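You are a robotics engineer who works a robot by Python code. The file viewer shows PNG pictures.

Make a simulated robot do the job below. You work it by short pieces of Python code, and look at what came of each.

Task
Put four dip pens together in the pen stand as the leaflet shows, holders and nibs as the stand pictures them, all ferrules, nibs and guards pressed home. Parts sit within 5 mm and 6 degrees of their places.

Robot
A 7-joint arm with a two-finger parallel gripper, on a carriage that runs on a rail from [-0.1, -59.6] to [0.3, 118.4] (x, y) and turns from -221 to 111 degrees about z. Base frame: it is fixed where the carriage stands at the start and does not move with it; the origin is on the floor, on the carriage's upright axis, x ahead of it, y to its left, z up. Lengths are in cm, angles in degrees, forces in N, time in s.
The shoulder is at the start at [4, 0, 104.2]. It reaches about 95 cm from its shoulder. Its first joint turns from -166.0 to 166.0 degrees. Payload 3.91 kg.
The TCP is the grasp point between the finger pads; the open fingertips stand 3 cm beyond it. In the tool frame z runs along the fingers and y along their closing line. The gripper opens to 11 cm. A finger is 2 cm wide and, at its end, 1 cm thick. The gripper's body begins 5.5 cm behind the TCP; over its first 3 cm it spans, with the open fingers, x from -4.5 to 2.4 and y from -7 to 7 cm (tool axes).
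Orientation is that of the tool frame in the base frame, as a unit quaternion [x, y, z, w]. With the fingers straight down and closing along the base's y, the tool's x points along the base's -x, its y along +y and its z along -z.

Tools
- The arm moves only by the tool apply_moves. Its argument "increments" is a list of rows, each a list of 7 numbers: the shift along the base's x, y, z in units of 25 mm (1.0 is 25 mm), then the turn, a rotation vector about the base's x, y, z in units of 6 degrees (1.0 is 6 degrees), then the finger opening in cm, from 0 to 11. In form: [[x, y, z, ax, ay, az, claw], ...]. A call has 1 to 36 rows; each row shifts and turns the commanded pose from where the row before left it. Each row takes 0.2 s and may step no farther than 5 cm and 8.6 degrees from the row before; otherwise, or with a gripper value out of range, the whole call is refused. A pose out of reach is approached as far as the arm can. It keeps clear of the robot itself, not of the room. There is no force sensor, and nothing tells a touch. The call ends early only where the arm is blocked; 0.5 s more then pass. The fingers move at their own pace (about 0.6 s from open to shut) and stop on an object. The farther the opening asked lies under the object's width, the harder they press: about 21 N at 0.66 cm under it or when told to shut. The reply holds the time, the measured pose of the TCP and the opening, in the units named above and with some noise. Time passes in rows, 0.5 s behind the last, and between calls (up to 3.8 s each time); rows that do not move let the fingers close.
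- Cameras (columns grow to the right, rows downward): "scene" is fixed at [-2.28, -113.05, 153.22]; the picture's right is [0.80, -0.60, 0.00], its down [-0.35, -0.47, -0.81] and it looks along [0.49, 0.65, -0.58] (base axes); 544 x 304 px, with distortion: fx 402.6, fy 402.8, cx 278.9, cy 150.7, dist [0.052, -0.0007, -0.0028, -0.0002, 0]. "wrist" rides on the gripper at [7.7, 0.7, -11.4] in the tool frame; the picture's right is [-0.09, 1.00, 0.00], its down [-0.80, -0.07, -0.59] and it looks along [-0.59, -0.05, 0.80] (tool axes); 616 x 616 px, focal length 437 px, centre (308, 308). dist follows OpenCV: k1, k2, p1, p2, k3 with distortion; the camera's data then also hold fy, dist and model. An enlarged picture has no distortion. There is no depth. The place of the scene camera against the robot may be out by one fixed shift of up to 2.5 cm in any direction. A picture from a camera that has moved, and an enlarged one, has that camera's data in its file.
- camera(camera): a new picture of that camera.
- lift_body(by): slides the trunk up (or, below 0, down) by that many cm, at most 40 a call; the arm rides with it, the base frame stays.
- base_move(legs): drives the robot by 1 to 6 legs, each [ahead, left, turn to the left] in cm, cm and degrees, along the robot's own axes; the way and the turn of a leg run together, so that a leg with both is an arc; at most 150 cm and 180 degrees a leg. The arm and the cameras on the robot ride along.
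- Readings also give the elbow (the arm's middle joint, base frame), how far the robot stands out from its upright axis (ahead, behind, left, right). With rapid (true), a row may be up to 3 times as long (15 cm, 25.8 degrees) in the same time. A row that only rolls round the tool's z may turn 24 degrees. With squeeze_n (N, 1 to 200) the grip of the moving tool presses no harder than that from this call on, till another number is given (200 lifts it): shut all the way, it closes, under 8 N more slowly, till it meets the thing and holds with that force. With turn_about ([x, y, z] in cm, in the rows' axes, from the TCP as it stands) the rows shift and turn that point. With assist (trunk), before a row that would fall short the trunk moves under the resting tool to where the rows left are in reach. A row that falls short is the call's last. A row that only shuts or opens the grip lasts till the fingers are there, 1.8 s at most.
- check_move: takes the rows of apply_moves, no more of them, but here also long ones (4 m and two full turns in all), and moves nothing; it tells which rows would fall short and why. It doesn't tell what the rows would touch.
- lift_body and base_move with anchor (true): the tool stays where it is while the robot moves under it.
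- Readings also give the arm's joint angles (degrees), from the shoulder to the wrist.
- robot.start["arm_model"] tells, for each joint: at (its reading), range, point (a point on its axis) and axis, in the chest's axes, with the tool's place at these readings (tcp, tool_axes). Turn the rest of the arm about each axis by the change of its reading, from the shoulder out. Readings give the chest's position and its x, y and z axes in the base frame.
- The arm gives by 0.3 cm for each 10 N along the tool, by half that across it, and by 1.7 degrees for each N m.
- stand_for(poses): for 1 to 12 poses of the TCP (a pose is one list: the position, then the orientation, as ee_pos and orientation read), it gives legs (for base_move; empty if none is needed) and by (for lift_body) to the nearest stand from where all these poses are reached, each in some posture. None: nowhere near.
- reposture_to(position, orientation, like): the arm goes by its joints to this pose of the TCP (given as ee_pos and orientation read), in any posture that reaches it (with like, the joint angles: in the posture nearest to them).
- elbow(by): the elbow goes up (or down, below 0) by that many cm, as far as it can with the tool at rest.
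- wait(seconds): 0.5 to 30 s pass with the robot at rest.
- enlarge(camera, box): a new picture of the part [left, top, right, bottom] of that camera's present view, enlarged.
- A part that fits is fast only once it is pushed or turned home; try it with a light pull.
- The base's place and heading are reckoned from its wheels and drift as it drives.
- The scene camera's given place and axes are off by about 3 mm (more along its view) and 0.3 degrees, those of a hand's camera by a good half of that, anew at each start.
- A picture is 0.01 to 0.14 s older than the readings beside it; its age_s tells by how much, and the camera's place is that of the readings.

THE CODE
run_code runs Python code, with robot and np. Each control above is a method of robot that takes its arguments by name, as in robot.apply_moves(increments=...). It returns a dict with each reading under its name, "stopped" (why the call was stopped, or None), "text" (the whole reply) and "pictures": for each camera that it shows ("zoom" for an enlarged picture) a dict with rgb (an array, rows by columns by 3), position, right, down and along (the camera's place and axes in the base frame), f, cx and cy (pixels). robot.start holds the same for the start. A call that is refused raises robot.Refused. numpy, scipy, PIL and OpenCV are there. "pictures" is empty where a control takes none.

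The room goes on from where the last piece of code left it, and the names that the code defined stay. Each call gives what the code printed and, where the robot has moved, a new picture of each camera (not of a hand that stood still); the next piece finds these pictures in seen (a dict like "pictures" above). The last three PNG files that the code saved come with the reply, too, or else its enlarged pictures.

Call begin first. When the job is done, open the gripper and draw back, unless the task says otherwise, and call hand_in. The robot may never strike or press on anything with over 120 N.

Request:
begin()

```text
The code runs in /workdir/runs/start0.
clock: 0.0
ee_pos: [6.78, -42.6, 115.8]
orientation: [0.0, 1.0, 0.0, 0.001]
gripper_width: 11.0
joint angles: [70.1, 4.8, -17.3, 100.2, 1.5, 75.3, -87.7]
elbow: [5.28, -6.95, 141.78]
trunk travel left (down, up): [-48.7, 10.3]
robot x, y, heading: [-0.2, 0.0, -0.3]
stands out: [20.9, 20.9, 139.4, 80.6]
chest position: [0.06, -0.01, 104.26]
chest axes: [[1.0, 0.0, 0.0], [0.0, 1.0, 0.0], [0.0, 0.0, 1.0]]
at 0 s; pictures: scene, wrist
```

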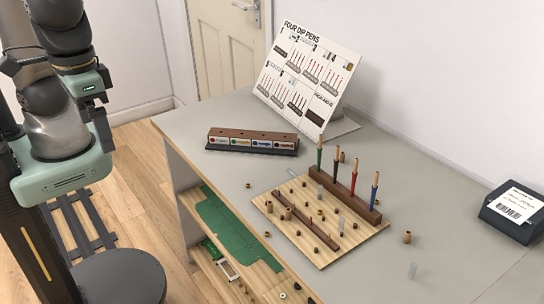

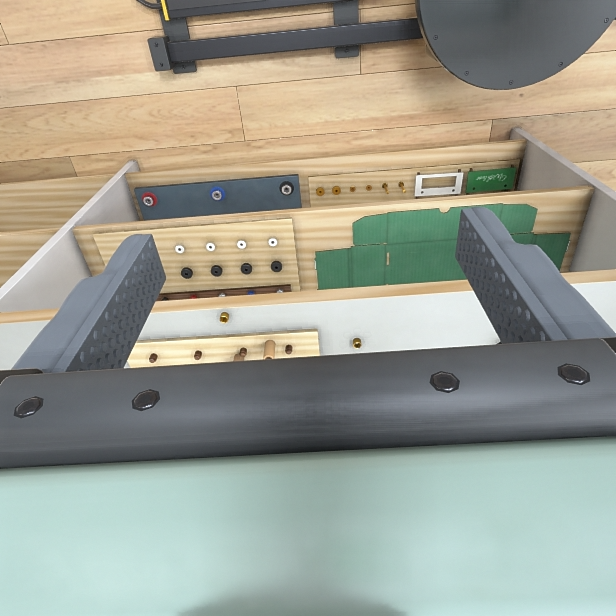

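```python
print(robot.start.keys())
print(robot.start['arm_model'])
print(robot.start['text'])
for k,v in robot.start['pictures'].items():
    print(k,{a:b for a,b in v.items() if a!='rgb'})
from PIL import Image
def sv(p,name):
    Image.fromarray(np.asarray(p['rgb']).astype(np.uint8)).save(name)
r=robot.enlarge(camera='scene',box=[250,15,370,145]); sv(r['pictures']['zoom'],'a.png'); print(r['pictures']['zoom']['rgb'].shape)
r=robot.enlarge(camera='scene',box=[195,110,315,170]); sv(r['pictures']['zoom'],'b.png')
r=robot.enlarge(camera='scene',box=[235,125,425,285]); sv(r['pictures']['zoom'],'c.png')
print(r['text'])
```

```text
dict_keys(['stopped', 'text', 'clock', 'ee_pos', 'orientation', 'gripper_width', 'joint angles', 'elbow', 'trunk travel left (down, up)', 'robot x, y, heading', 'stands out', 'chest position', 'chest axes', 'pictures', 'arm_model'])
{'at': [70.07, 4.75, -17.3, 100.16, 1.46, 75.3, -87.68], 'range': [[-164.0, 164.0], [-84.0, 118.0], [-147.0, 147.0], [2.0, 147.0], [-164.0, 164.0], [-115.0, 115.0], [-172.0, 172.0]], 'point': [[4.0, 0.0, -16.0], [4.0, 0.0, 0.0], [4.32, -0.89, 11.36], [5.24, -6.72, 37.57], [5.83, -18.81, 38.3], [6.78, -42.47, 32.09], [6.78, -42.47, 25.09]], 'axis': [[0.0, 0.0, -1.0], [0.9401, 0.3408, 0.0], [0.0282, -0.0779, 0.9966], [0.9986, 0.0468, -0.0246], [0.0391, -0.9665, -0.2538], [0.9992, 0.0404, -0.0001], [-0.0001, -0.0001, -1.0]], 'slides': [False, False, False, False, False, False, False], 'tcp': [6.78, -42.47, 11.59], 'tool_axes': [[-1.0, 0.0001, 0.0001], [0.0001, 1.0, -0.0001], [-0.0001, -0.0001, -1.0]]}
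clock: 0.0
ee_pos: [6.78, -42.6, 115.8]
orientation: [0.0, 1.0, 0.0, 0.001]
gripper_width: 11.0
joint angles: [70.1, 4.8, -17.3, 100.2, 1.5, 75.3, -87.7]
elbow: [5.28, -6.95, 141.78]
trunk travel left (down, up): [-48.7, 10.3]
robot x, y, heading: [-0.2, 0.0, -0.3]
stands out: [20.9, 20.9, 139.4, 80.6]
chest position: [0.06, -0.01, 104.26]
chest axes: [[1.0, 0.0, 0.0], [0.0, 1.0, 0.0], [0.0, 0.0, 1.0]]
scene {'position': array([  -2.28, -113.05,  153.22]), 'right': array([ 0.7988, -0.6016,  0.    ]), 'down': array([-0.3503, -0.4651, -0.813 ]), 'along': array([ 0.4891,  0.6494, -0.5822]), 'f': 402.6, 'cx': 278.9, 'cy': 150.7, 'fy': 402.8, 'dist': array([ 0.052 , -0.0007, -0.0028, -0.0002,  0.    ]), 'model': 'radial', 'age_s': 0.115}
wrist {'position': array([ -0.99, -41.8 , 127.25]), 'right': array([ 8.98e-02,  9.96e-01, -8.00e-04]), 'down': array([ 0.8017, -0.0718,  0.5933]), 'along': array([ 0.5909, -0.054 , -0.8049]), 'f': 437.2, 'cx': 308.0, 'cy': 308.0, 'age_s': 0.123}
(307, 544, 3)
1.93 times; it has an f, cx and cy of its own
at 0 s; pictures: a.png, b.png, c.png
```

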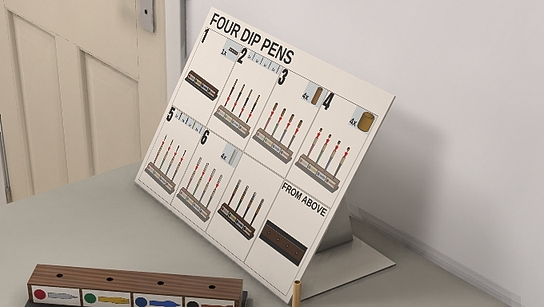

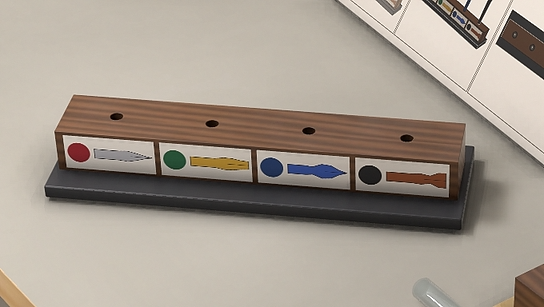

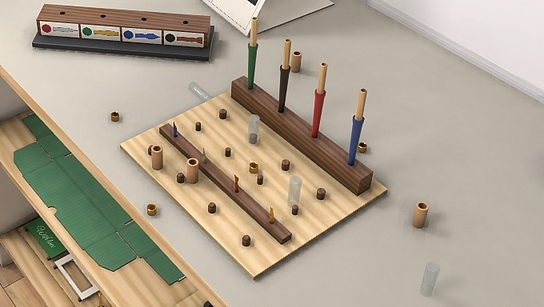

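```python
r=robot.enlarge(camera='scene',box=[262,20,352,72]); sv(r['pictures']['zoom'],'a.png')
r=robot.enlarge(camera='scene',box=[270,50,360,102]); sv(r['pictures']['zoom'],'b.png')
r=robot.enlarge(camera='scene',box=[245,72,335,124]); sv(r['pictures']['zoom'],'c.png')
print(r['text'])
```

```text
5.94 times; it has an f, cx and cy of its own
at 0 s; pictures: a.png, b.png, c.png
```

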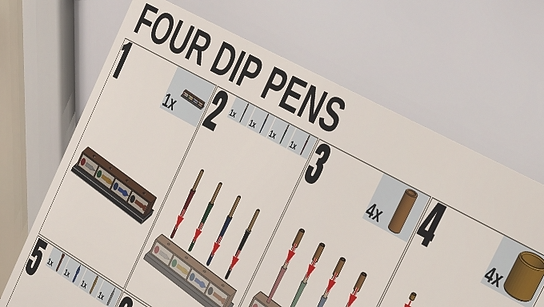

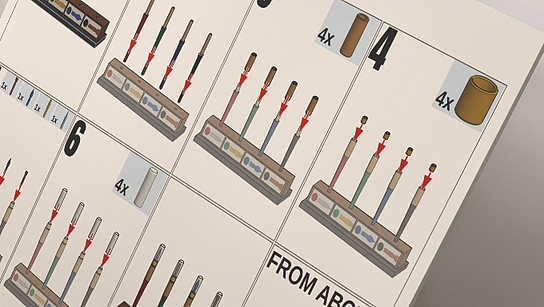

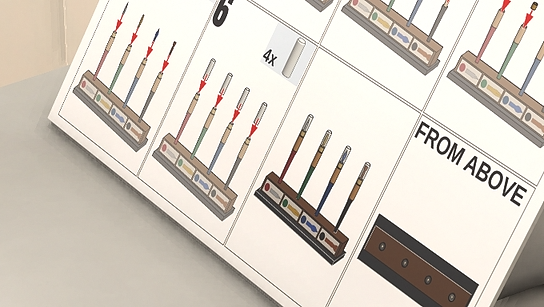

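```python
import cv2
from scipy.spatial.transform import Rotation as Rot
np.set_printoptions(precision=3,suppress=True,linewidth=160)
def ray(p,u,v):
    f=p['f']; fy=p.get('fy',f)
    if 'dist' in p and p['dist'] is not None:
        K=np.array([[f,0,p['cx']],[0,fy,p['cy']],[0,0,1.]])
        x,y=cv2.undistortPoints(np.array([[[u,v]]],float),K,np.array(p['dist'],float))[0,0]
    else:
        x=(u-p['cx'])/f; y=(v-p['cy'])/fy
    d=np.array(p['along'])+x*np.array(p['right'])+y*np.array(p['down'])
    return np.array(p['position'],float), d/np.linalg.norm(d)
def onz(p,u,v,z):
    o,d=ray(p,u,v); return o+d*(z-o[2])/d[2]
def tri(obs):
    A=np.zeros((3,3)); b=np.zeros(3); rs=[]
    for p,u,v in obs:
        o,d=ray(p,u,v); M=np.eye(3)-np.outer(d,d); A+=M; b+=M@o; rs.append((o,M))
    x=np.linalg.solve(A,b)
    return x,[round(float(np.linalg.norm(M@(x-o))),3) for o,M in rs]
def proj(p,X):
    X=np.asarray(X,float)-np.array(p['position'])
    z=X@np.array(p['along']); x=X@np.array(p['right'])/z; y=X@np.array(p['down'])/z
    if 'dist' in p and p['dist'] is not None:
        k1,k2,p1,p2,k3=p['dist']; r2=x*x+y*y; s=1+k1*r2+k2*r2**2+k3*r2**3
        x,y=x*s+2*p1*x*y+p2*(r2+2*x*x), y*s+p1*(r2+2*y*y)+2*p2*x*y
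    return np.stack([p['cx']+p['f']*x,p['cy']+p.get('fy',p['f'])*y],-1)
S0=robot.start['pictures']['scene']; W0=robot.start['pictures']['wrist']
print(tri([(S0,248,186),(W0,357,343)]))
print(tri([(S0,267,234),(W0,224,317)]))
print(tri([(S0,250.5,200),(W0,319,330)]))
for nm,(u,v) in dict(tableL=(151,118),standFL=(205,149),standFR=(297,156),trayA=(250.5,200),trayB=(320,269),trayC=(390,225),leafL=(252,94),leafR=(318,143),guardR=(411,277),corkR=(407,243)).items():
    print(nm,onz(S0,u,v,76))
```

```text
(array([ 42.742, -38.311,  78.196]), [0.506, 0.506])
(array([ 35.902, -56.873,  78.866]), [0.704, 0.704])
(array([ 39.861, -43.749,  78.275]), [0.648, 0.648])
tableL [37.32  17.942 76.   ]
standFL [ 43.636 -11.459  76.   ]
standFR [ 65.497 -32.792  76.   ]
trayA [ 41.885 -41.134  76.   ]
trayB [ 41.747 -70.515  76.   ]
trayC [ 65.694 -70.988  76.   ]
leafL [77.741 11.481 76.   ]
leafR [ 75.843 -31.307  76.   ]
guardR [ 56.869 -84.504  76.   ]
corkR [ 64.288 -77.529  76.   ]
at 0 s; pictures: none, as the robot has not moved
```

```python
for nm,(u,v) in dict(tableL=(151,118),standFL=(205,149),standFR=(297,156),trayA=(250.5,200),trayB=(320,269),trayC=(390,225),leafL=(252,94),leafR=(318,143),guardR=(411,277),corkR=(407,243),corkB=(342,163),guardL=(291,172),ferB=(378,200)).items():
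    print(nm,onz(S0,u,v,77.5))
q=[0,1,0,0]
P=[[47,-13,105]+q,[64,-31,105]+q,[64,-31,85]+q,[56,-85,81]+q,[63,-78,81]+q,[36,-57,81]+q,[69,-45,81]+q,[62,-68,110]+q]
print(robot.stand_for(poses=P)['text'])
r=robot.enlarge(camera='scene',box=[255,170,345,222]); sv(r['pictures']['zoom'],'a.png')
r=robot.enlarge(camera='scene',box=[285,200,375,252]); sv(r['pictures']['zoom'],'b.png')
r=robot.enlarge(camera='scene',box=[300,130,420,230]); sv(r['pictures']['zoom'],'c.png')
```

```text
tableL [36.551 15.398 77.5  ]
standFL [ 42.744 -13.433  77.5  ]
standFR [ 64.181 -34.351  77.5  ]
trayA [ 41.027 -42.531  77.5  ]
trayB [ 40.892 -71.341  77.5  ]
trayC [ 64.374 -71.805  77.5  ]
leafL [76.186  9.062 77.5  ]
leafR [ 74.326 -32.895  77.5  ]
guardR [ 55.72  -85.058  77.5  ]
corkR [ 62.995 -78.219  77.5  ]
corkB [ 72.991 -45.571  77.5  ]
guardL [ 57.62  -39.569  77.5  ]
ferB [ 69.079 -63.62   77.5  ]
legs: [[-0.12, -52.72, 0.0]]
by: 10.0
at 0 s; pictures: scene, wrist, a.png, b.png, c.png
```

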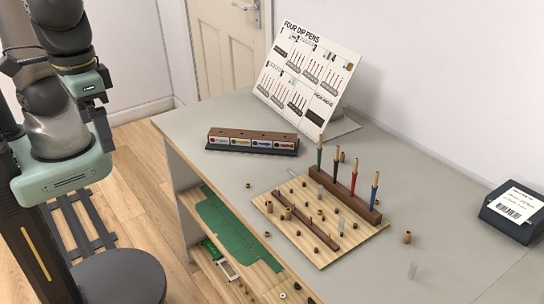

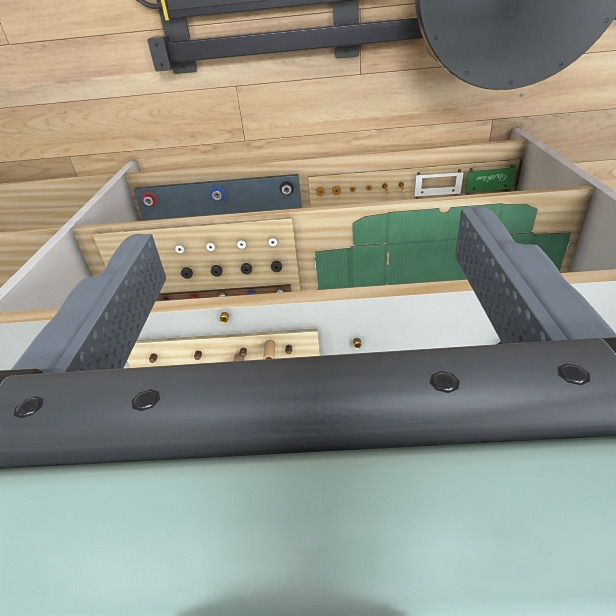

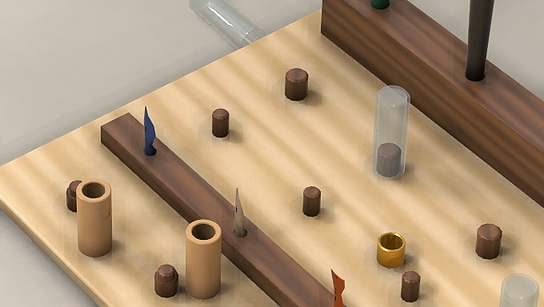

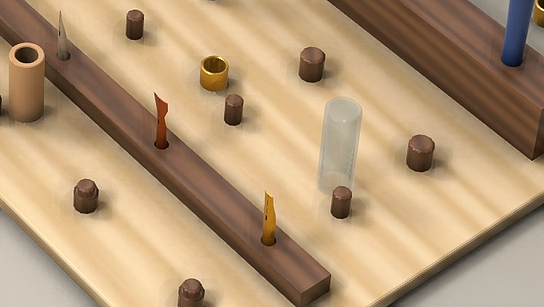

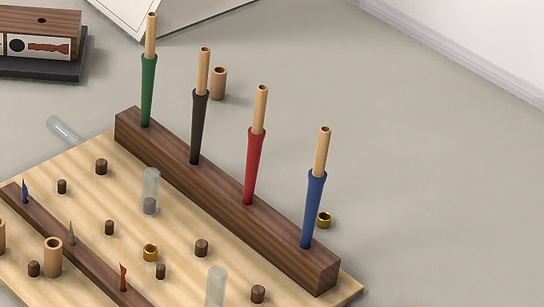

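```python
class St: pass
G=St()
G.p=np.array([6.78,-42.5,115.8]); G.R=Rot.from_quat([0,1,0,0]); G.w=11.0; G.last=robot.start
RD=Rot.from_quat([0,1,0,0])
def ori(yaw=0,pitch=0,roll=0):
    # yaw about base z; pitch>0 tips fingers forward (toward +x at yaw 0)
    return Rot.from_euler('z',yaw,degrees=True)*Rot.from_euler('y',-pitch,degrees=True)*Rot.from_euler('x',roll,degrees=True)*RD
def rows_to(p0,R0,p1,R1,w,step=3.0,astep=7.0,n=None):
    dp=np.asarray(p1,float)-p0; rv=np.degrees((R1*R0.inv()).as_rotvec())
    if n is None: n=int(max(1,np.ceil(np.linalg.norm(dp)/step-1e-9),np.ceil(np.linalg.norm(rv)/astep-1e-9)))
    return [list(map(float,dp/n/2.5))+list(map(float,rv/n/6))+[float(w)] for _ in range(n)]
def rep(r,tag=''):
    p=np.array(r['ee_pos']); R=Rot.from_quat(r['orientation'])
    e=np.degrees((R*G.R.inv()).as_rotvec())
    print(tag,'t',r['clock'],'pos',p,'err',p-G.p,'rot err',np.round(e,2),'w',r['gripper_width'],'J',r['joint angles'],'chest z',r['chest position'][2],'STOP: '+str(r['stopped']) if r['stopped'] else '')
def send(rows,quiet=False,**kw):
    r=None
    for i in range(0,len(rows),36):
        r=robot.apply_moves(increments=rows[i:i+36],**kw)
        G.last=r
        if r['stopped']:
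            print('STOPPED',r['text']); break
    if not quiet: rep(r)
    return r
def go(p=None,R=None,w=None,step=3.0,astep=7.0,hold=0,quiet=False,**kw):
    p=G.p.copy() if p is None else np.array(p,float); R=G.R if R is None else R; w=G.w if w is None else w
    rows=rows_to(G.p,G.R,p,R,w,step,astep)+[[0,0,0,0,0,0,float(w)]]*hold
    G.p,G.R,G.w=p,R,w
    return send(rows,quiet=quiet,**kw)
def path(pts,step=3.0,astep=7.0,hold=0,quiet=False,**kw):
    rows=[]
    for pt in pts:
        p=np.array(pt[0],float); R=pt[1] if len(pt)>1 and pt[1] is not None else G.R; w=pt[2] if len(pt)>2 and pt[2] is not None else G.w
        rows+=rows_to(G.p,G.R,p,R,w,step,astep); G.p,G.R,G.w=p,R,w
    rows+=[[0,0,0,0,0,0,float(G.w)]]*hold
    return send(rows,quiet=quiet,**kw)
def chk(pts):
    p,R=G.p,G.R; rows=[]
    for pt in pts:
        R1=pt[1] if len(pt)>1 else R
        rows+=rows_to(p,R,np.array(pt[0],float),R1,G.w,step=1e3,astep=170); p,R=np.array(pt[0],float),R1
    print(robot.check_move(increments=rows)['text'])
pts=[([25,-38,117],RD),([38,-22,118],RD),([45,0,118],RD)]
chk(pts)
r=path(pts,step=4)
print(r['text'])
```

```text
every row is in reach
 t 3.9 pos [ 44.95   0.05 118.07] err [-0.05  0.05  0.07] rot err [-0.11  0.    0.  ] w 11.0 J [20.3, 1.8, 21.0, 99.7, -0.8, 78.6, 0.9] chest z 104.26 
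clock: 3.9
ee_pos: [44.95, 0.05, 118.07]
orientation: [0.0, 1.0, -0.001, 0.0]
gripper_width: 11.0
joint angles: [20.3, 1.8, 21.0, 99.7, -0.8, 78.6, 0.9]
elbow: [8.79, -0.48, 142.02]
joints allow a turn about the tool's z of: [170.0, -170.0]
trunk travel left (down, up): [-48.7, 10.3]
robot x, y, heading: [-0.2, 0.0, -0.3]
stands out: [49.4, 20.9, 139.4, 80.6]
chest position: [0.06, -0.03, 104.26]
chest axes: [[1.0, 0.0, 0.0], [0.0, 1.0, 0.0002], [0.0, -0.0002, 1.0]]
at 4 s; pictures: scene, wrist
```

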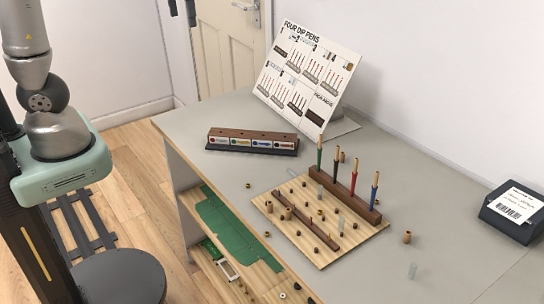

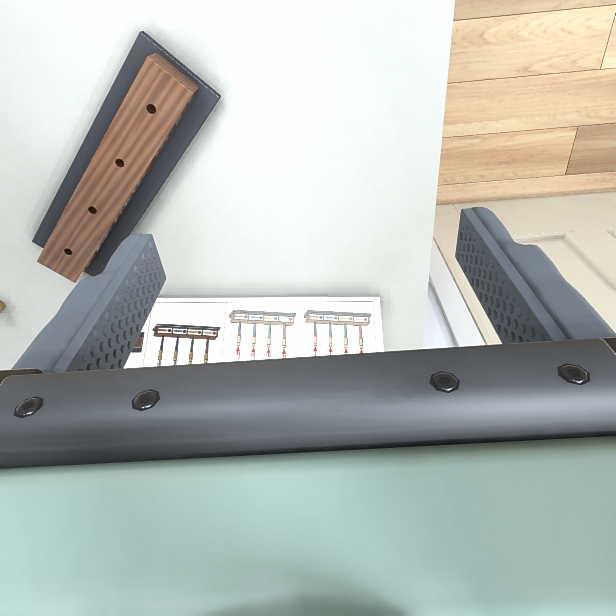

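```python
r=robot.base_move(legs=[[0,-47,0]])
print(r['text'])
G.last=r
```

```text
clock: 6.7
ee_pos: [44.78, -46.54, 118.3]
orientation: [0.0, 1.0, 0.0, 0.001]
gripper_width: 11.0
joint angles: [20.3, 1.7, 21.0, 99.8, -0.6, 78.6, 0.7]
elbow: [8.58, -47.06, 142.16]
trunk travel left (down, up): [-48.7, 10.3]
robot x, y, heading: [-0.1, -46.41, -0.0]
stands out: [49.4, 20.9, 186.0, 34.1]
chest position: [-0.15, -46.4, 104.27]
chest axes: [[1.0, 0.0, 0.0], [0.0, 1.0, -0.0001], [0.0, 0.0001, 1.0]]
at 7 s; pictures: scene, wrist
```

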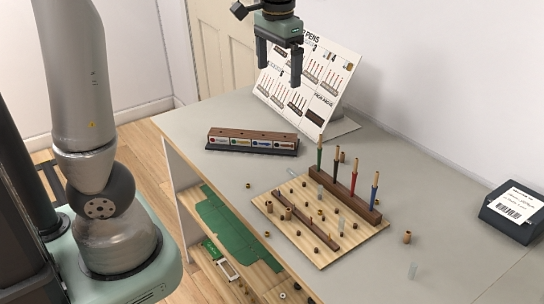

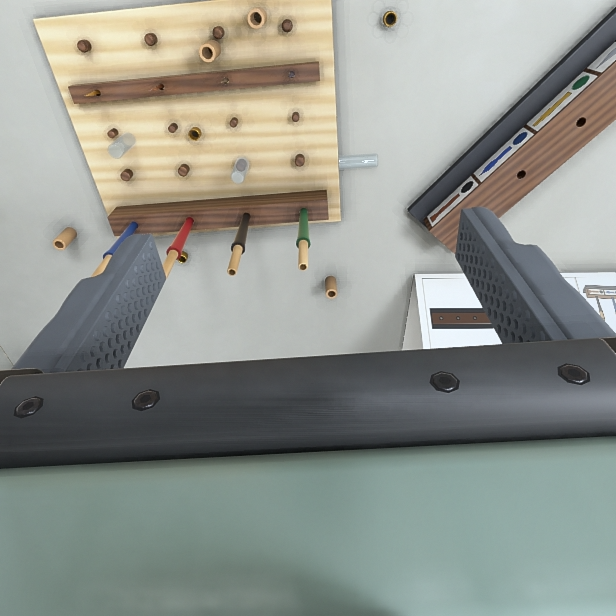

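```python
ps=[]
for i in range(6):
    r=robot.camera(camera='wrist'); 
    print(r.get('ee_pos'), r.get('orientation'), r['pictures']['wrist']['position'], r['pictures']['wrist']['along'], r['pictures']['wrist']['right'])
print(r['text'])
W1=r['pictures']['wrist']
G.p=np.array([44.8,-46.5,118.2])
pts=[([56,-14,110],ori(0,40))]
chk(pts)
r=path(pts,step=4)
```

```text
None None [ 37.15 -45.77 129.67] [ 0.593 -0.051 -0.804] [0.089 0.996 0.002]
None None [ 37.15 -45.77 129.67] [ 0.593 -0.051 -0.804] [0.089 0.996 0.002]
None None [ 37.15 -45.77 129.67] [ 0.593 -0.051 -0.804] [0.089 0.996 0.002]
None None [ 37.15 -45.77 129.67] [ 0.593 -0.051 -0.804] [0.089 0.996 0.002]
None None [ 37.15 -45.77 129.67] [ 0.593 -0.051 -0.804] [0.089 0.996 0.002]
None None [ 37.15 -45.77 129.67] [ 0.593 -0.051 -0.804] [0.089 0.996 0.002]
taken
every row is in reach
 t 9.0 pos [ 56.13 -14.16 109.84] err [ 0.13 -0.16 -0.16] rot err [-0.04  0.01  0.11] w 11.0 J [-21.0, 22.1, 24.1, 96.2, -53.8, 43.6, 75.2] chest z 104.23
at 9 s; pictures: scene, wrist
```

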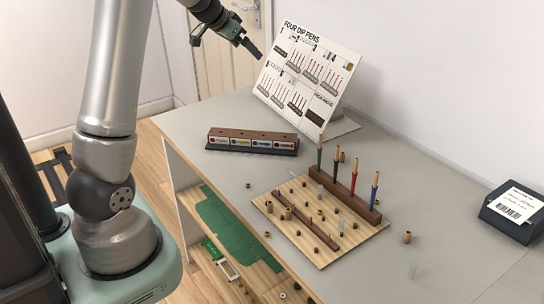

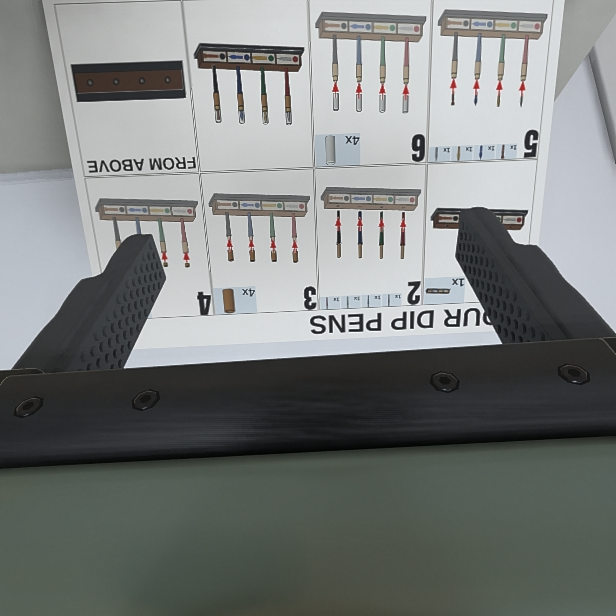

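```python
def svr(p,name):
    Image.fromarray(np.asarray(p['rgb']).astype(np.uint8)[::-1,::-1]).save(name)
def zoom(box,cam='wrist'):
    return robot.enlarge(camera=cam,box=[int(b) for b in box])['pictures']['zoom']
svr(zoom([190,25,310,145]),'a.png')
svr(zoom([68,25,190,147]),'b.png')
svr(zoom([410,5,570,165]),'c.png')
```

```text
at 9 s; pictures: a.png, b.png, c.png
```

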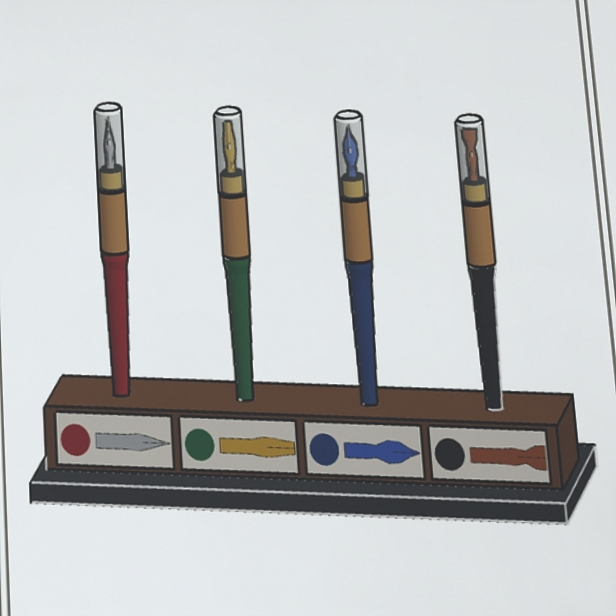

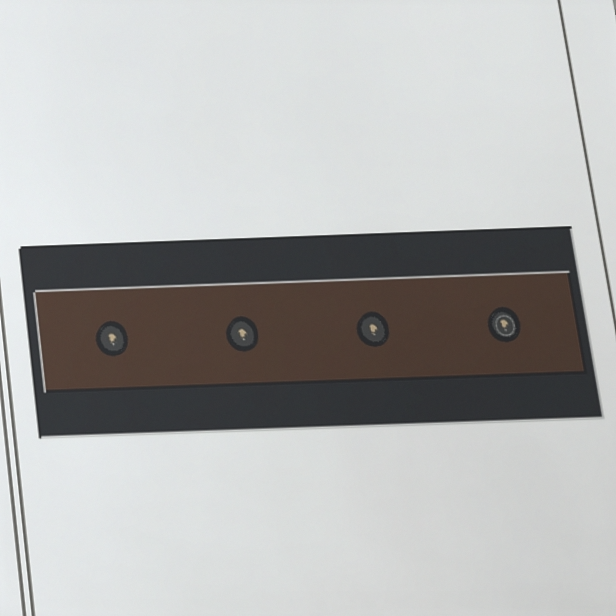

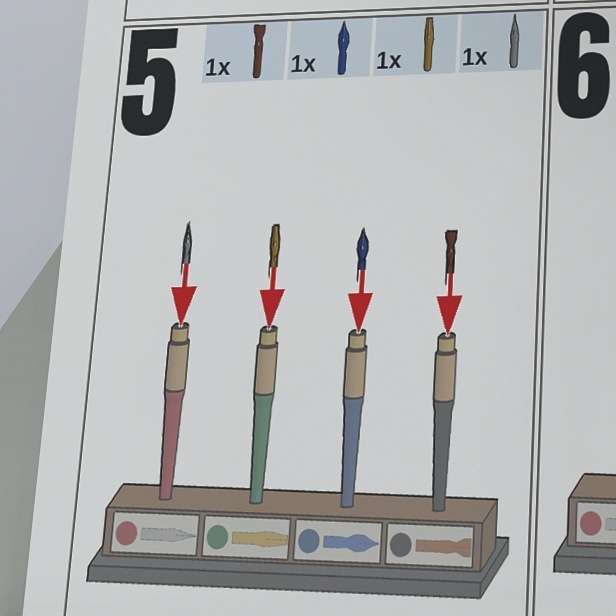

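```python
svr(zoom([295,5,455,165]),'a.png')
svr(zoom([305,180,435,310]),'b.png')
svr(zoom([90,150,310,370]),'c.png')
```

```text
at 9 s; pictures: a.png, b.png, c.png
```

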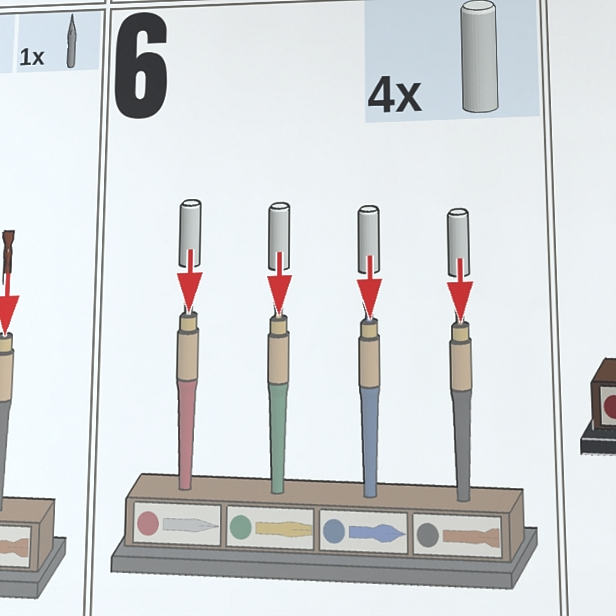

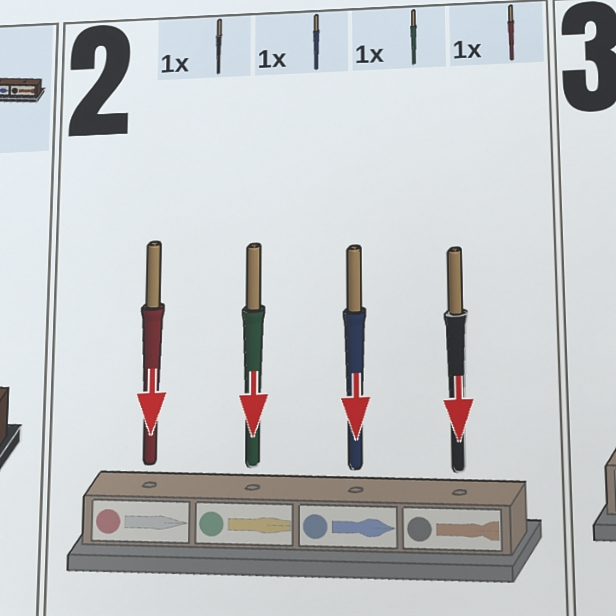

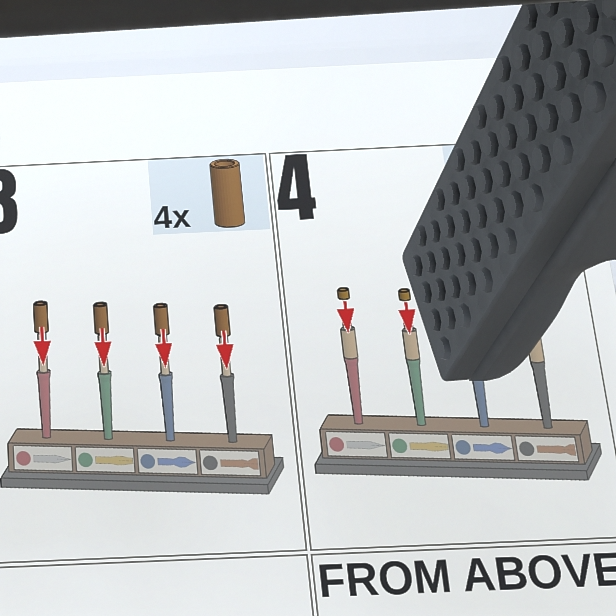

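```python
import time
t0=time.time()
for i in range(8):
    r=robot.wait(seconds=0.5)
    c=robot.camera(camera='wrist')['pictures']['wrist']
    R=Rot.from_quat(r['orientation'])
    print(r['ee_pos'],r['orientation'],r['joint angles'],r['chest position'],c['position'],list(c['along']),R.inv().apply(c['position']-np.array(r['ee_pos'])))
print(time.time()-t0)
svr(zoom([205,80,305,140]),'a.png')
```

```text
[56.12, -14.18, 109.83] [-0.001, 0.94, 0.001, 0.342] [-21.0, 22.0, 24.1, 96.4, -53.7, 43.5, 75.1] [0.0, -46.54, 104.23] [ 42.83 -13.52 113.64] [np.float64(0.9705), np.float64(-0.0512), np.float64(-0.2357)] [  7.734   0.699 -11.458]
[56.11, -14.19, 109.83] [-0.001, 0.94, 0.001, 0.342] [-20.9, 22.0, 24.1, 96.4, -53.7, 43.5, 75.1] [0.0, -46.54, 104.23] [ 42.82 -13.53 113.65] [np.float64(0.9704), np.float64(-0.0512), np.float64(-0.2358)] [  7.727   0.699 -11.465]
[56.11, -14.18, 109.83] [-0.001, 0.94, 0.001, 0.342] [-20.9, 22.0, 24.1, 96.4, -53.7, 43.5, 75.1] [0.0, -46.54, 104.23] [ 42.83 -13.52 113.65] [np.float64(0.9704), np.float64(-0.0512), np.float64(-0.2359)] [  7.72    0.699 -11.459]
[56.11, -14.18, 109.83] [-0.001, 0.94, 0.001, 0.342] [-20.9, 22.0, 24.1, 96.4, -53.7, 43.5, 75.1] [0.0, -46.54, 104.23] [ 42.82 -13.52 113.65] [np.float64(0.9704), np.float64(-0.0512), np.float64(-0.2359)] [  7.727   0.699 -11.465]
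[56.11, -14.18, 109.83] [-0.001, 0.94, 0.001, 0.342] [-20.9, 22.0, 24.1, 96.4, -53.7, 43.5, 75.1] [0.0, -46.54, 104.23] [ 42.83 -13.52 113.65] [np.float64(0.9704), np.float64(-0.0513), np.float64(-0.2359)] [  7.72    0.699 -11.459]
[56.11, -14.19, 109.83] [-0.001, 0.94, 0.001, 0.342] [-20.9, 22.0, 24.1, 96.4, -53.7, 43.5, 75.1] [0.0, -46.54, 104.23] [ 42.83 -13.52 113.65] [np.float64(0.9704), np.float64(-0.0513), np.float64(-0.2359)] [  7.72    0.709 -11.459]
[56.11, -14.19, 109.83] [-0.001, 0.94, 0.001, 0.342] [-20.9, 22.0, 24.1, 96.4, -53.7, 43.5, 75.1] [0.0, -46.54, 104.23] [ 42.83 -13.53 113.65] [np.float64(0.9704), np.float64(-0.0513), np.float64(-0.2359)] [  7.72    0.699 -11.459]
[56.11, -14.18, 109.83] [-0.001, 0.94, 0.001, 0.342] [-20.9, 22.0, 24.1, 96.4, -53.7, 43.5, 75.1] [0.0, -46.54, 104.23] [ 42.83 -13.52 113.65] [np.float64(0.9704), np.float64(-0.0512), np.float64(-0.2359)] [  7.72    0.699 -11.459]
10.438228845596313
at 13 s; pictures: scene, wrist, a.png
```

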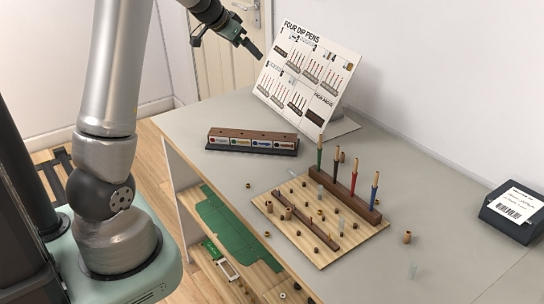

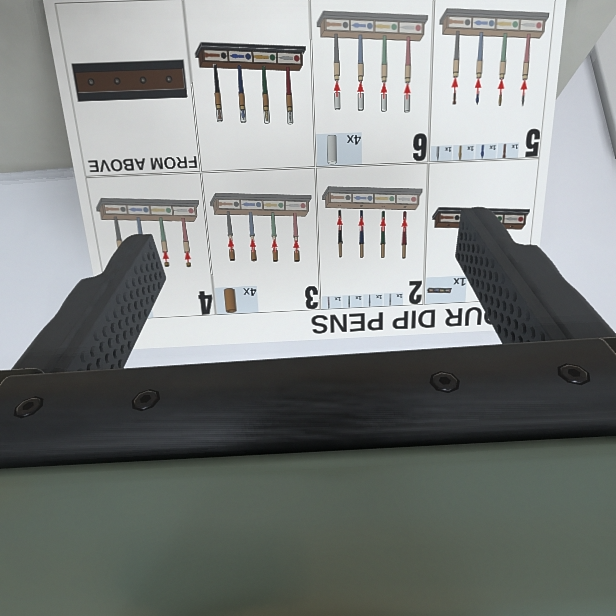

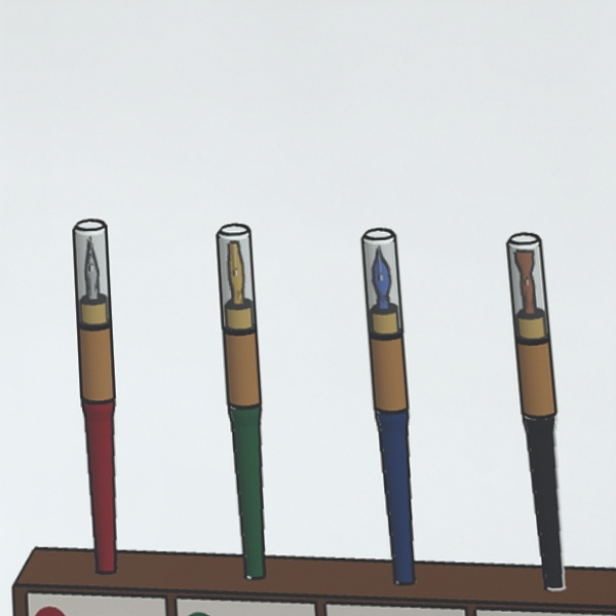

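```python
pts=[([50,-22,106],ori(20,10)),([52,-24,102],ori(45,0))]
chk(pts)
r=path(pts,step=4,hold=2)
```

```text
every row is in reach
 t 15.5 pos [ 52.   -24.07 102.09] err [ 0.   -0.07  0.09] rot err [ 0.15 -0.06  0.03] w 11.0 J [6.8, 32.0, 44.5, 94.0, -24.2, 64.0, -1.0] chest z 104.28
at 16 s; pictures: scene, wrist
```

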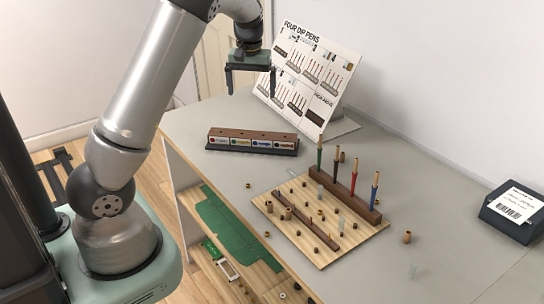

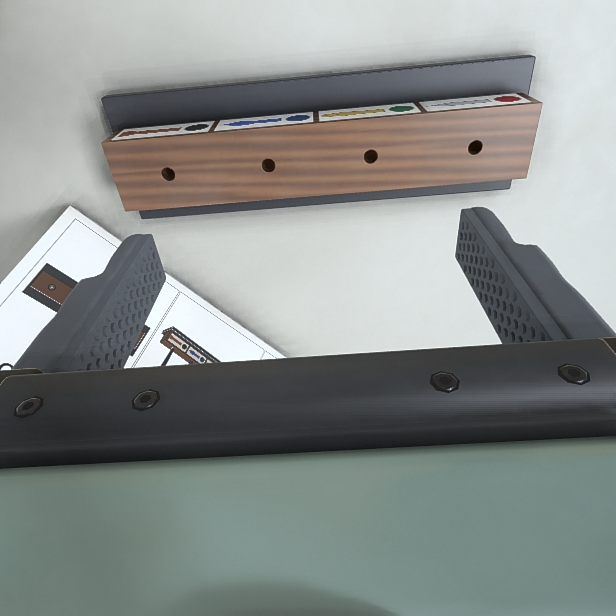

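```python
W2=seen['wrist']
print(tri([(W2,168,174),(W1,521,174)]), tri([(W2,268.5,165),(W1,581,121.5)]))
z=zoom([371-52,157-52,371+52,157+52]); sv(z,'a.png')
print({a:b for a,b in z.items() if a!='rgb'})
print({a:b for a,b in W2.items() if a!='rgb'})
```

```text
(array([ 52.484, -29.448,  95.78 ]), [1.783, 1.783]) (array([ 48.895, -26.64 ,  96.923]), [2.148, 2.148])
{'position': array([ 46.01, -28.91, 113.42]), 'right': array([-0.645,  0.764,  0.004]), 'down': array([0.615, 0.516, 0.596]), 'along': array([ 0.454,  0.387, -0.803]), 'f': 2589.9, 'cx': -65.2, 'cy': 1202.4, 'age_s': 0.111}
{'position': array([ 46.01, -28.91, 113.42]), 'right': array([-0.645,  0.764,  0.004]), 'down': array([0.615, 0.516, 0.596]), 'along': array([ 0.454,  0.387, -0.803]), 'f': 437.2, 'cx': 308.0, 'cy': 308.0, 'age_s': 0.111}
at 16 s; pictures: a.png
```

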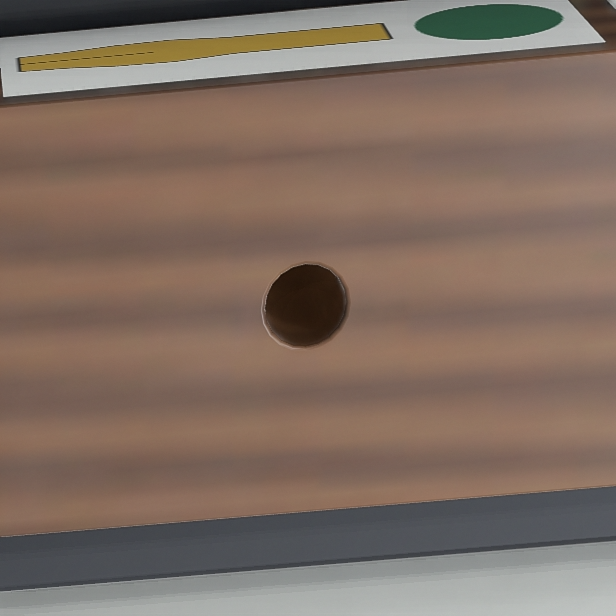

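```python
print(tri([(W2,268.5,165),(W1,521,174)]), tri([(W2,371,157),(W1,581,121.5)]))
zt=tri([(W2,268.5,165),(W1,521,174)])[0][2]
H=np.array([onz(W2,u,v,zt) for u,v in [(475,147.5),(371,157),(268.5,165),(168,174)]])
print(H, np.linalg.norm(np.diff(H,axis=0),axis=1))
def zoom_at(X,half=52,cam='wrist',base=None):
    base=base or robot.camera(camera=cam)['pictures'][cam]
    u,v=proj(base,X)
    Hh,Ww=base['rgb'].shape[:2]
    hx=half; hy=half*Hh/Ww
    u=np.clip(u,hx,Ww-hx); v=np.clip(v,hy,Hh-hy)
    return zoom([round(u-hx),round(v-hy),round(u+hx),round(v+hy)],cam)
def dark_hole(z,X,rad_cm=0.48):
    u,v=proj(z,X); d=np.linalg.norm(X-z['position']); rp=rad_cm*z['f']/d
    g=cv2.GaussianBlur(np.asarray(z['rgb']).astype(np.float32).mean(2),(0,0),1.0)
    yy,xx=np.mgrid[:g.shape[0],:g.shape[1]]
    rr=np.hypot(xx-u,yy-v)
    lo=np.percentile(g[rr<2*rp],8); hi=np.percentile(g[rr<2.2*rp],65)
    m=((g<(lo+hi)/2)&(rr<2.6*rp)).astype(np.uint8)
    m=cv2.morphologyEx(m,cv2.MORPH_OPEN,np.ones((9,9),np.uint8))
    cs,_=cv2.findContours(m,cv2.RETR_EXTERNAL,cv2.CHAIN_APPROX_NONE)
    c=max(cs,key=cv2.contourArea)
    e=cv2.fitEllipse(c)
    return e,rp
def visible(base,X):
    u,v=proj(base,X)
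    if not(15<u<600 and 15<v<335): return False
    if v>190 and not (185<u<440): return False
    return True
CAL=[]
def cal_view(name):
    base=robot.camera(camera='wrist')['pictures']['wrist']
    tiles=[]
    for i,X in enumerate(H):
        if not visible(base,X): continue
        z=zoom_at(X,base=base)
        e,rp=dark_hole(z,X)
        im=np.asarray(z['rgb']).astype(np.uint8).copy(); cv2.ellipse(im,e,(0,255,0),1)
        cu,cv_=int(e[0][0]),int(e[0][1]); 
        t=cv2.copyMakeBorder(im,80,80,80,80,0)[cv_:cv_+160,cu:cu+160]; tiles.append(t)
        CAL.append(dict(view=name,i=i,cam={a:b for a,b in z.items() if a!='rgb'},uv=e[0],ax=e[1]))
        print(name,i,np.round(e[0],1),np.round(proj(z,X),1),np.round(e[1],1))
    while len(tiles)<4: tiles.append(np.zeros((160,160,3),np.uint8))
    return np.hstack(tiles)
T=[cal_view('v0')]
for k,(p,R) in enumerate([([54,-22,102],ori(0,0)),([56,-24,102],ori(-45,0))]):
    go(p,R,hold=3); T.append(cal_view('v%d'%(k+1)))
Image.fromarray(np.vstack(T)).save('a.png')
```

```text
(array([ 55.303, -24.483,  83.745]), [0.061, 0.061]) (array([ 50.439, -19.539,  83.698]), [0.073, 0.073])
[[ 45.467 -14.664  83.745]
 [ 50.369 -19.517  83.745]
 [ 55.242 -24.47   83.745]
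 [ 60.186 -29.383  83.745]] [6.898 6.948 6.97 ]
v0 0 [309.3 304.6] [308.2 305. ] [75.2 93.1]
v0 1 [306.1 305.2] [308.1 308. ] [79.2 82.7]
v0 2 [305.3 310.7] [305.1 308. ] [75.  82.5]
v0 3 [311.  308.4] [307.9 308. ] [68.8 83.8]
 t 17.6 pos [ 53.86 -21.91 102.03] err [-0.14  0.09  0.03] rot err [ 0.    0.11 -0.11] w 11.0 J [-2.6, 33.2, 34.2, 87.5, -19.7, 65.5, 40.9] chest z 104.19 
v1 1 [262.3 303. ] [308.2 305.4] [85.6 95.7]
v1 2 [270.4 308.6] [305.4 307.1] [75.9 83.8]
v1 3 [278.4 304.3] [310.5 306.6] [62.5 74.3]
 t 19.7 pos [ 56.11 -24.11 102.21] err [ 0.11 -0.11  0.21] rot err [ 0.3   0.12 -0.03] w 11.0 J [-7.8, 32.7, 22.9, 84.8, -13.1, 65.3, 77.9] chest z 104.19 
v2 2 [260.2 319.9] [308.7 306.9] [81.2 84.1]
v2 3 [265.4 314.5] [310.5 306.9] [64.8 71.4]
at 20 s; pictures: scene, wrist, a.png
```

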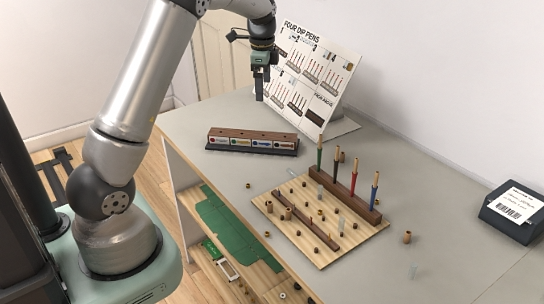

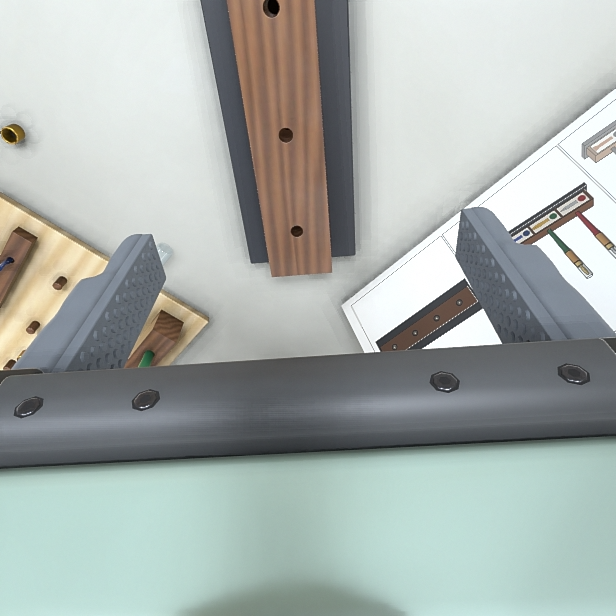

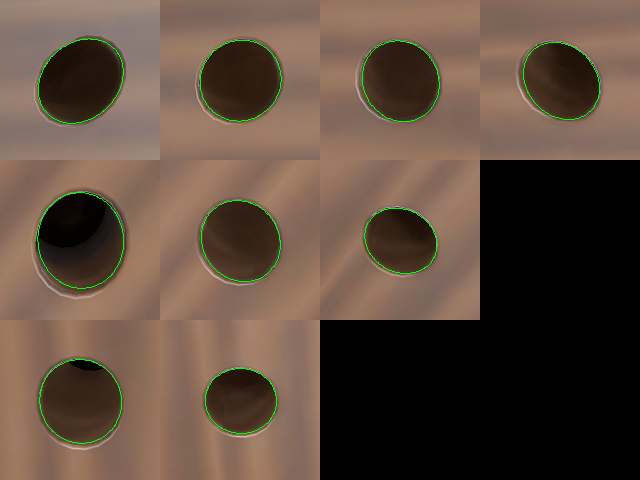

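```python
JV={'v0':[6.8, 32.0, 44.5, 94.0, -24.2, 64.0, -1.0],'v1':[-2.6, 33.2, 34.2, 87.5, -19.7, 65.5, 40.9],'v2':[-7.8, 32.7, 22.9, 84.8, -13.1, 65.3, 77.9]}
T=[]
def view(name,pts):
    path(pts,hold=3); JV[name]=G.last['joint angles']; T.append(cal_view(name))
view('v3',[([47,-17,102],ori(-45,0))])
view('v4',[([52,-24,102],ori(45,0))])
view('v5',[([48,-20,102],ori(55,0)),([52,-24,102],ori(45,0))])
view('v6',[([56,-28,102],ori(35,0)),([52,-24,102],ori(45,0))])
view('v7',[([52,-24,102],ori(90,0))])
view('v8',[([50,-20,102],ori(135,0))])
Image.fromarray(np.vstack(T)).save('a.png')
```

```text
t 21.2 pos [ 46.8  -17.06 101.82] err [-0.2  -0.06 -0.18] rot err [ 0.21 -0.09 -0.03] w 11.0 J [-15.0, 26.3, 25.8, 95.9, -12.7, 60.6, 89.7] chest z 104.25 
v3 0 [270.9 349.4] [311.  310.3] [83.7 91.7]
v3 1 [269.4 338.6] [307.1 305.3] [71.7 74.5]
v3 2 [279.7 334.9] [308.9 309.9] [54.4 67.4]
 t 24.5 pos [ 51.89 -24.08 101.89] err [-0.11 -0.08 -0.11] rot err [ 0.12  0.3  -0.23] w 11.0 J [5.9, 31.9, 43.3, 93.6, -23.4, 64.1, -1.3] chest z 104.44 
v4 0 [304.7 291.5] [307.4 307.8] [75.5 93.8]
v4 1 [300.3 290.8] [307.2 309.7] [79.2 83.2]
v4 2 [304.8 295.1] [310.9 308.4] [75.1 83.1]
v4 3 [304.3 291.3] [309.4 306.9] [69.  84.1]
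 t 26.0 pos [ 52.1  -24.17 101.9 ] err [ 0.1  -0.17 -0.1 ] rot err [-0.04  0.11 -0.08] w 11.0 J [6.4, 32.1, 44.0, 93.7, -24.2, 64.2, -1.0] chest z 104.07 
v5 0 [296.2 296.2] [307.9 307.8] [75.6 94.8]
v5 1 [294.  293.5] [309.9 307. ] [79.6 83.6]
v5 2 [295.7 301.4] [310.9 309.1] [75.7 82.8]
v5 3 [293.1 301.3] [307.6 310.8] [69.6 84.4]
 t 27.5 pos [ 51.93 -24.16 102.01] err [-0.07 -0.16  0.01] rot err [-0.04  0.11  0.18] w 11.0 J [6.1, 31.6, 43.4, 93.7, -23.6, 64.3, -1.6] chest z 104.07 
v6 0 [300.4 286.1] [310.3 310.2] [75.1 93.4]
v6 1 [291.8 280.9] [305.5 307.7] [79.1 82.7]
v6 2 [298.  286.5] [310.4 308.2] [75.  82.2]
v6 3 [299.6 284.1] [310.2 308.5] [69.1 83.2]
 t 29.6 pos [ 51.95 -24.01 102.03] err [-0.05 -0.01  0.03] rot err [-0.08  0.08  0.  ] w 11.0 J [12.1, 35.6, 53.7, 93.6, -30.7, 66.9, -41.0] chest z 104.1 
v7 0 [320.3 303.8] [307.3 306.1] [61.7 74.6]
v7 1 [322.7 302.9] [307.3 308. ] [74.2 77.1]
v7 2 [323.  306.9] [306.7 305.9] [81.2 90.1]
v7 3 [334.5 302. ] [309.7 298.7] [ 86.9 106.8]
 t 31.7 pos [ 50.05 -20.04 101.97] err [ 0.05 -0.04 -0.03] rot err [-0.15 -0.06  0.08] w 11.0 J [12.0, 41.0, 63.4, 93.4, -38.7, 70.4, -75.6] chest z 104.21 
v8 0 [325.8 323.4] [307.8 307.6] [67.7 74.7]
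v8 1 [329.3 324.9] [306.1 310. ] [83.3 89. ]
at 32 s; pictures: scene, wrist, a.png
```

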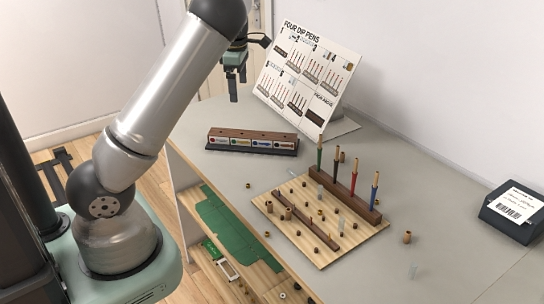

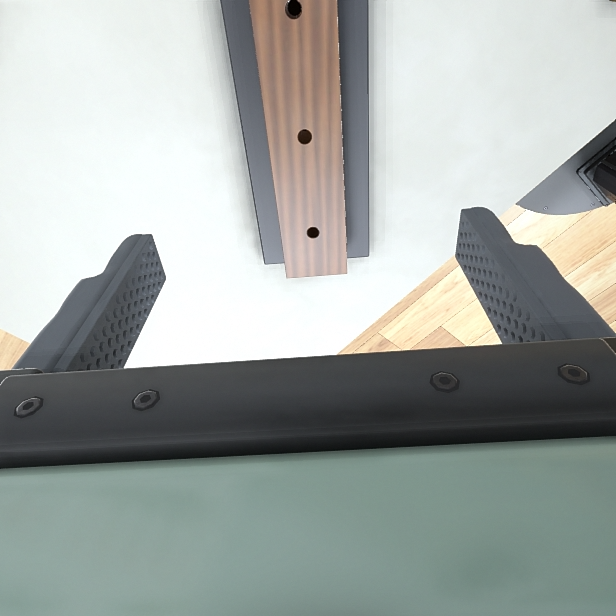

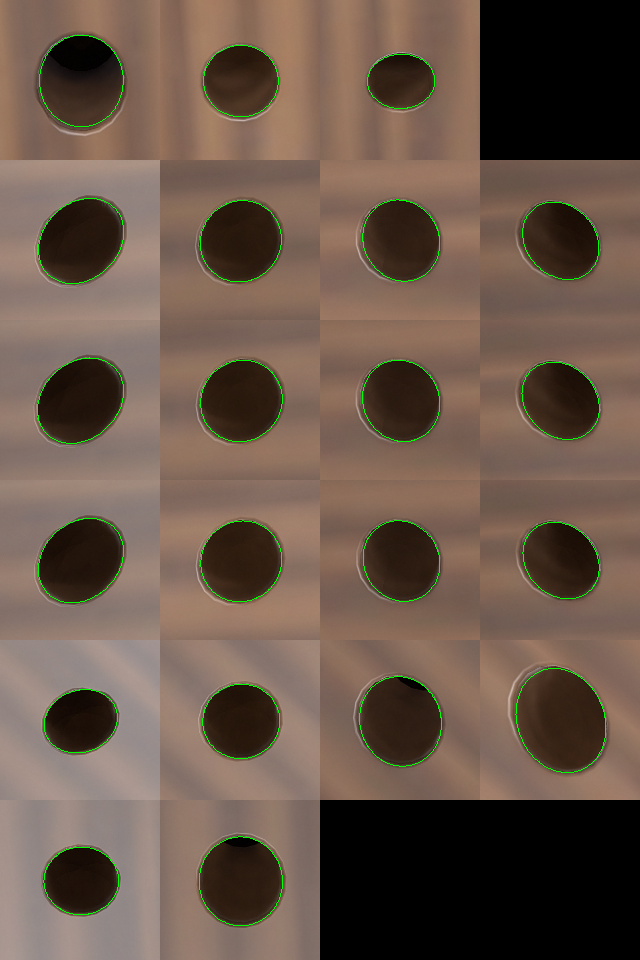

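```python
for c in CAL:
    if c['view'] in('v0','v4','v5','v6'):
        z=c['cam']; print(c['view'],c['i'],np.round([(c['uv'][0]-z['cx'])/z['f']*2590,(c['uv'][1]-z['cy'])/z['f']*2590],1))
```

```text
v0 0 [ 990.5 -951.1]
v0 1 [ 371.3 -897.3]
v0 2 [-233.8 -844.3]
v0 3 [-826.2 -793.3]
v4 0 [ 991.8 -964.2]
v4 1 [ 371.5 -905.7]
v4 2 [-234.2 -848.2]
v4 3 [-827.  -792.7]
v5 0 [1018.8 -953.7]
v5 1 [ 394.7 -897. ]
v5 2 [-213.7 -841.9]
v5 3 [-808.6 -788.5]
v6 0 [ 999.4 -945.9]
v6 1 [ 380.6 -891.9]
v6 2 [-223.3 -838.9]
v6 3 [-814. -788.]
at 32 s; pictures: none, as the robot has not moved
```

```python
from scipy.optimize import least_squares
def camRT(c):
    M=np.array([c['right'],c['down'],c['along']]).T
    U,_,Vt=np.linalg.svd(M); return U@Vt, np.array(c['position'],float)
def fitcal(CAL,sp=0.1,sr=0.12):
    views=sorted(set(c['view'] for c in CAL)); nv=len(views)
    def res(x):
        h0=x[0:3]; th=x[3]; sp_=x[4]; dr=x[5:8]; dt=x[8:11]; fs=x[11]; V=x[12:].reshape(nv,6)
        out=[]
        for c in CAL:
            k=views.index(c['view']); Rc,tc=camRT(c['cam'])
            R2=Rot.from_rotvec(np.radians(V[k,3:])).as_matrix()@Rc@Rot.from_rotvec(np.radians(dr)).as_matrix()
            tcp=tc+Rc@np.array([0,-0.52,13.7])
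            t2=tcp+Rot.from_rotvec(np.radians(V[k,3:])).apply(tc+Rc@dt-tcp)+V[k,:3]
            X=h0+(c['i']-1.5)*sp_*np.array([np.cos(th),np.sin(th),0])
            q=R2.T@(X-t2); z=c['cam']
            out+=[(z['cx']+z['f']*(1+fs)*q[0]/q[2]-c['uv'][0])/1.0,(z['cy']+z['f']*(1+fs)*q[1]/q[2]-c['uv'][1])/1.0]
        out+=list(V[:,:3].ravel()/sp)+list(V[:,3:].ravel()/sr)+list(dr/0.2)+list(dt/0.18)+[fs/0.002]
        return np.array(out)
    x0=np.zeros(12+6*nv); x0[:3]=H.mean(0); x0[3]=-np.pi/4; x0[4]=7
    s=least_squares(res,x0); C=np.linalg.inv(s.jac.T@s.jac); sd=np.sqrt(np.diag(C))
    print('centre',s.x[:3],sd[:3],'th',np.degrees(s.x[3]),'sp',s.x[4],sd[4]); print('dr',s.x[5:8],sd[5:8],'dt',s.x[8:11],sd[8:11],'fs',s.x[11])
    print(s.x[12:].reshape(nv,6)); print('px rms',np.sqrt(np.mean(s.fun[:2*len(CAL)]**2)),'cost',2*s.cost,len(s.fun)-len(s.x))
    return s.x
xc=fitcal(CAL)
```

```text
centre [ 52.52  -22.25   84.344] [0.045 0.045 0.343] th -45.03525633298218 sp 6.786767621216468 0.06615075327558045
dr [0.059 0.03  0.065] [0.139 0.132 0.162] dt [ 0.082 -0.021 -0.018] [0.066 0.135 0.158] fs -0.0003600777987995576
[[-0.029 -0.126 -0.019 -0.059  0.011 -0.025]
 [-0.048  0.03  -0.012  0.013  0.02  -0.031]
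 [ 0.033  0.01  -0.012  0.009 -0.011  0.02 ]
 [-0.028 -0.036 -0.037 -0.011  0.018 -0.015]
 [ 0.05   0.01   0.011  0.008 -0.019  0.012]
 [-0.042  0.055 -0.03   0.036  0.032 -0.012]
 [ 0.047  0.106  0.09   0.03  -0.044  0.043]
 [ 0.033 -0.025  0.078  0.008  0.     0.001]
 [-0.017 -0.025 -0.069 -0.028 -0.009 -0.009]]
px rms 0.2231660425234851 cost 11.442914986597373 55
at 32 s; pictures: none, as the robot has not moved
```

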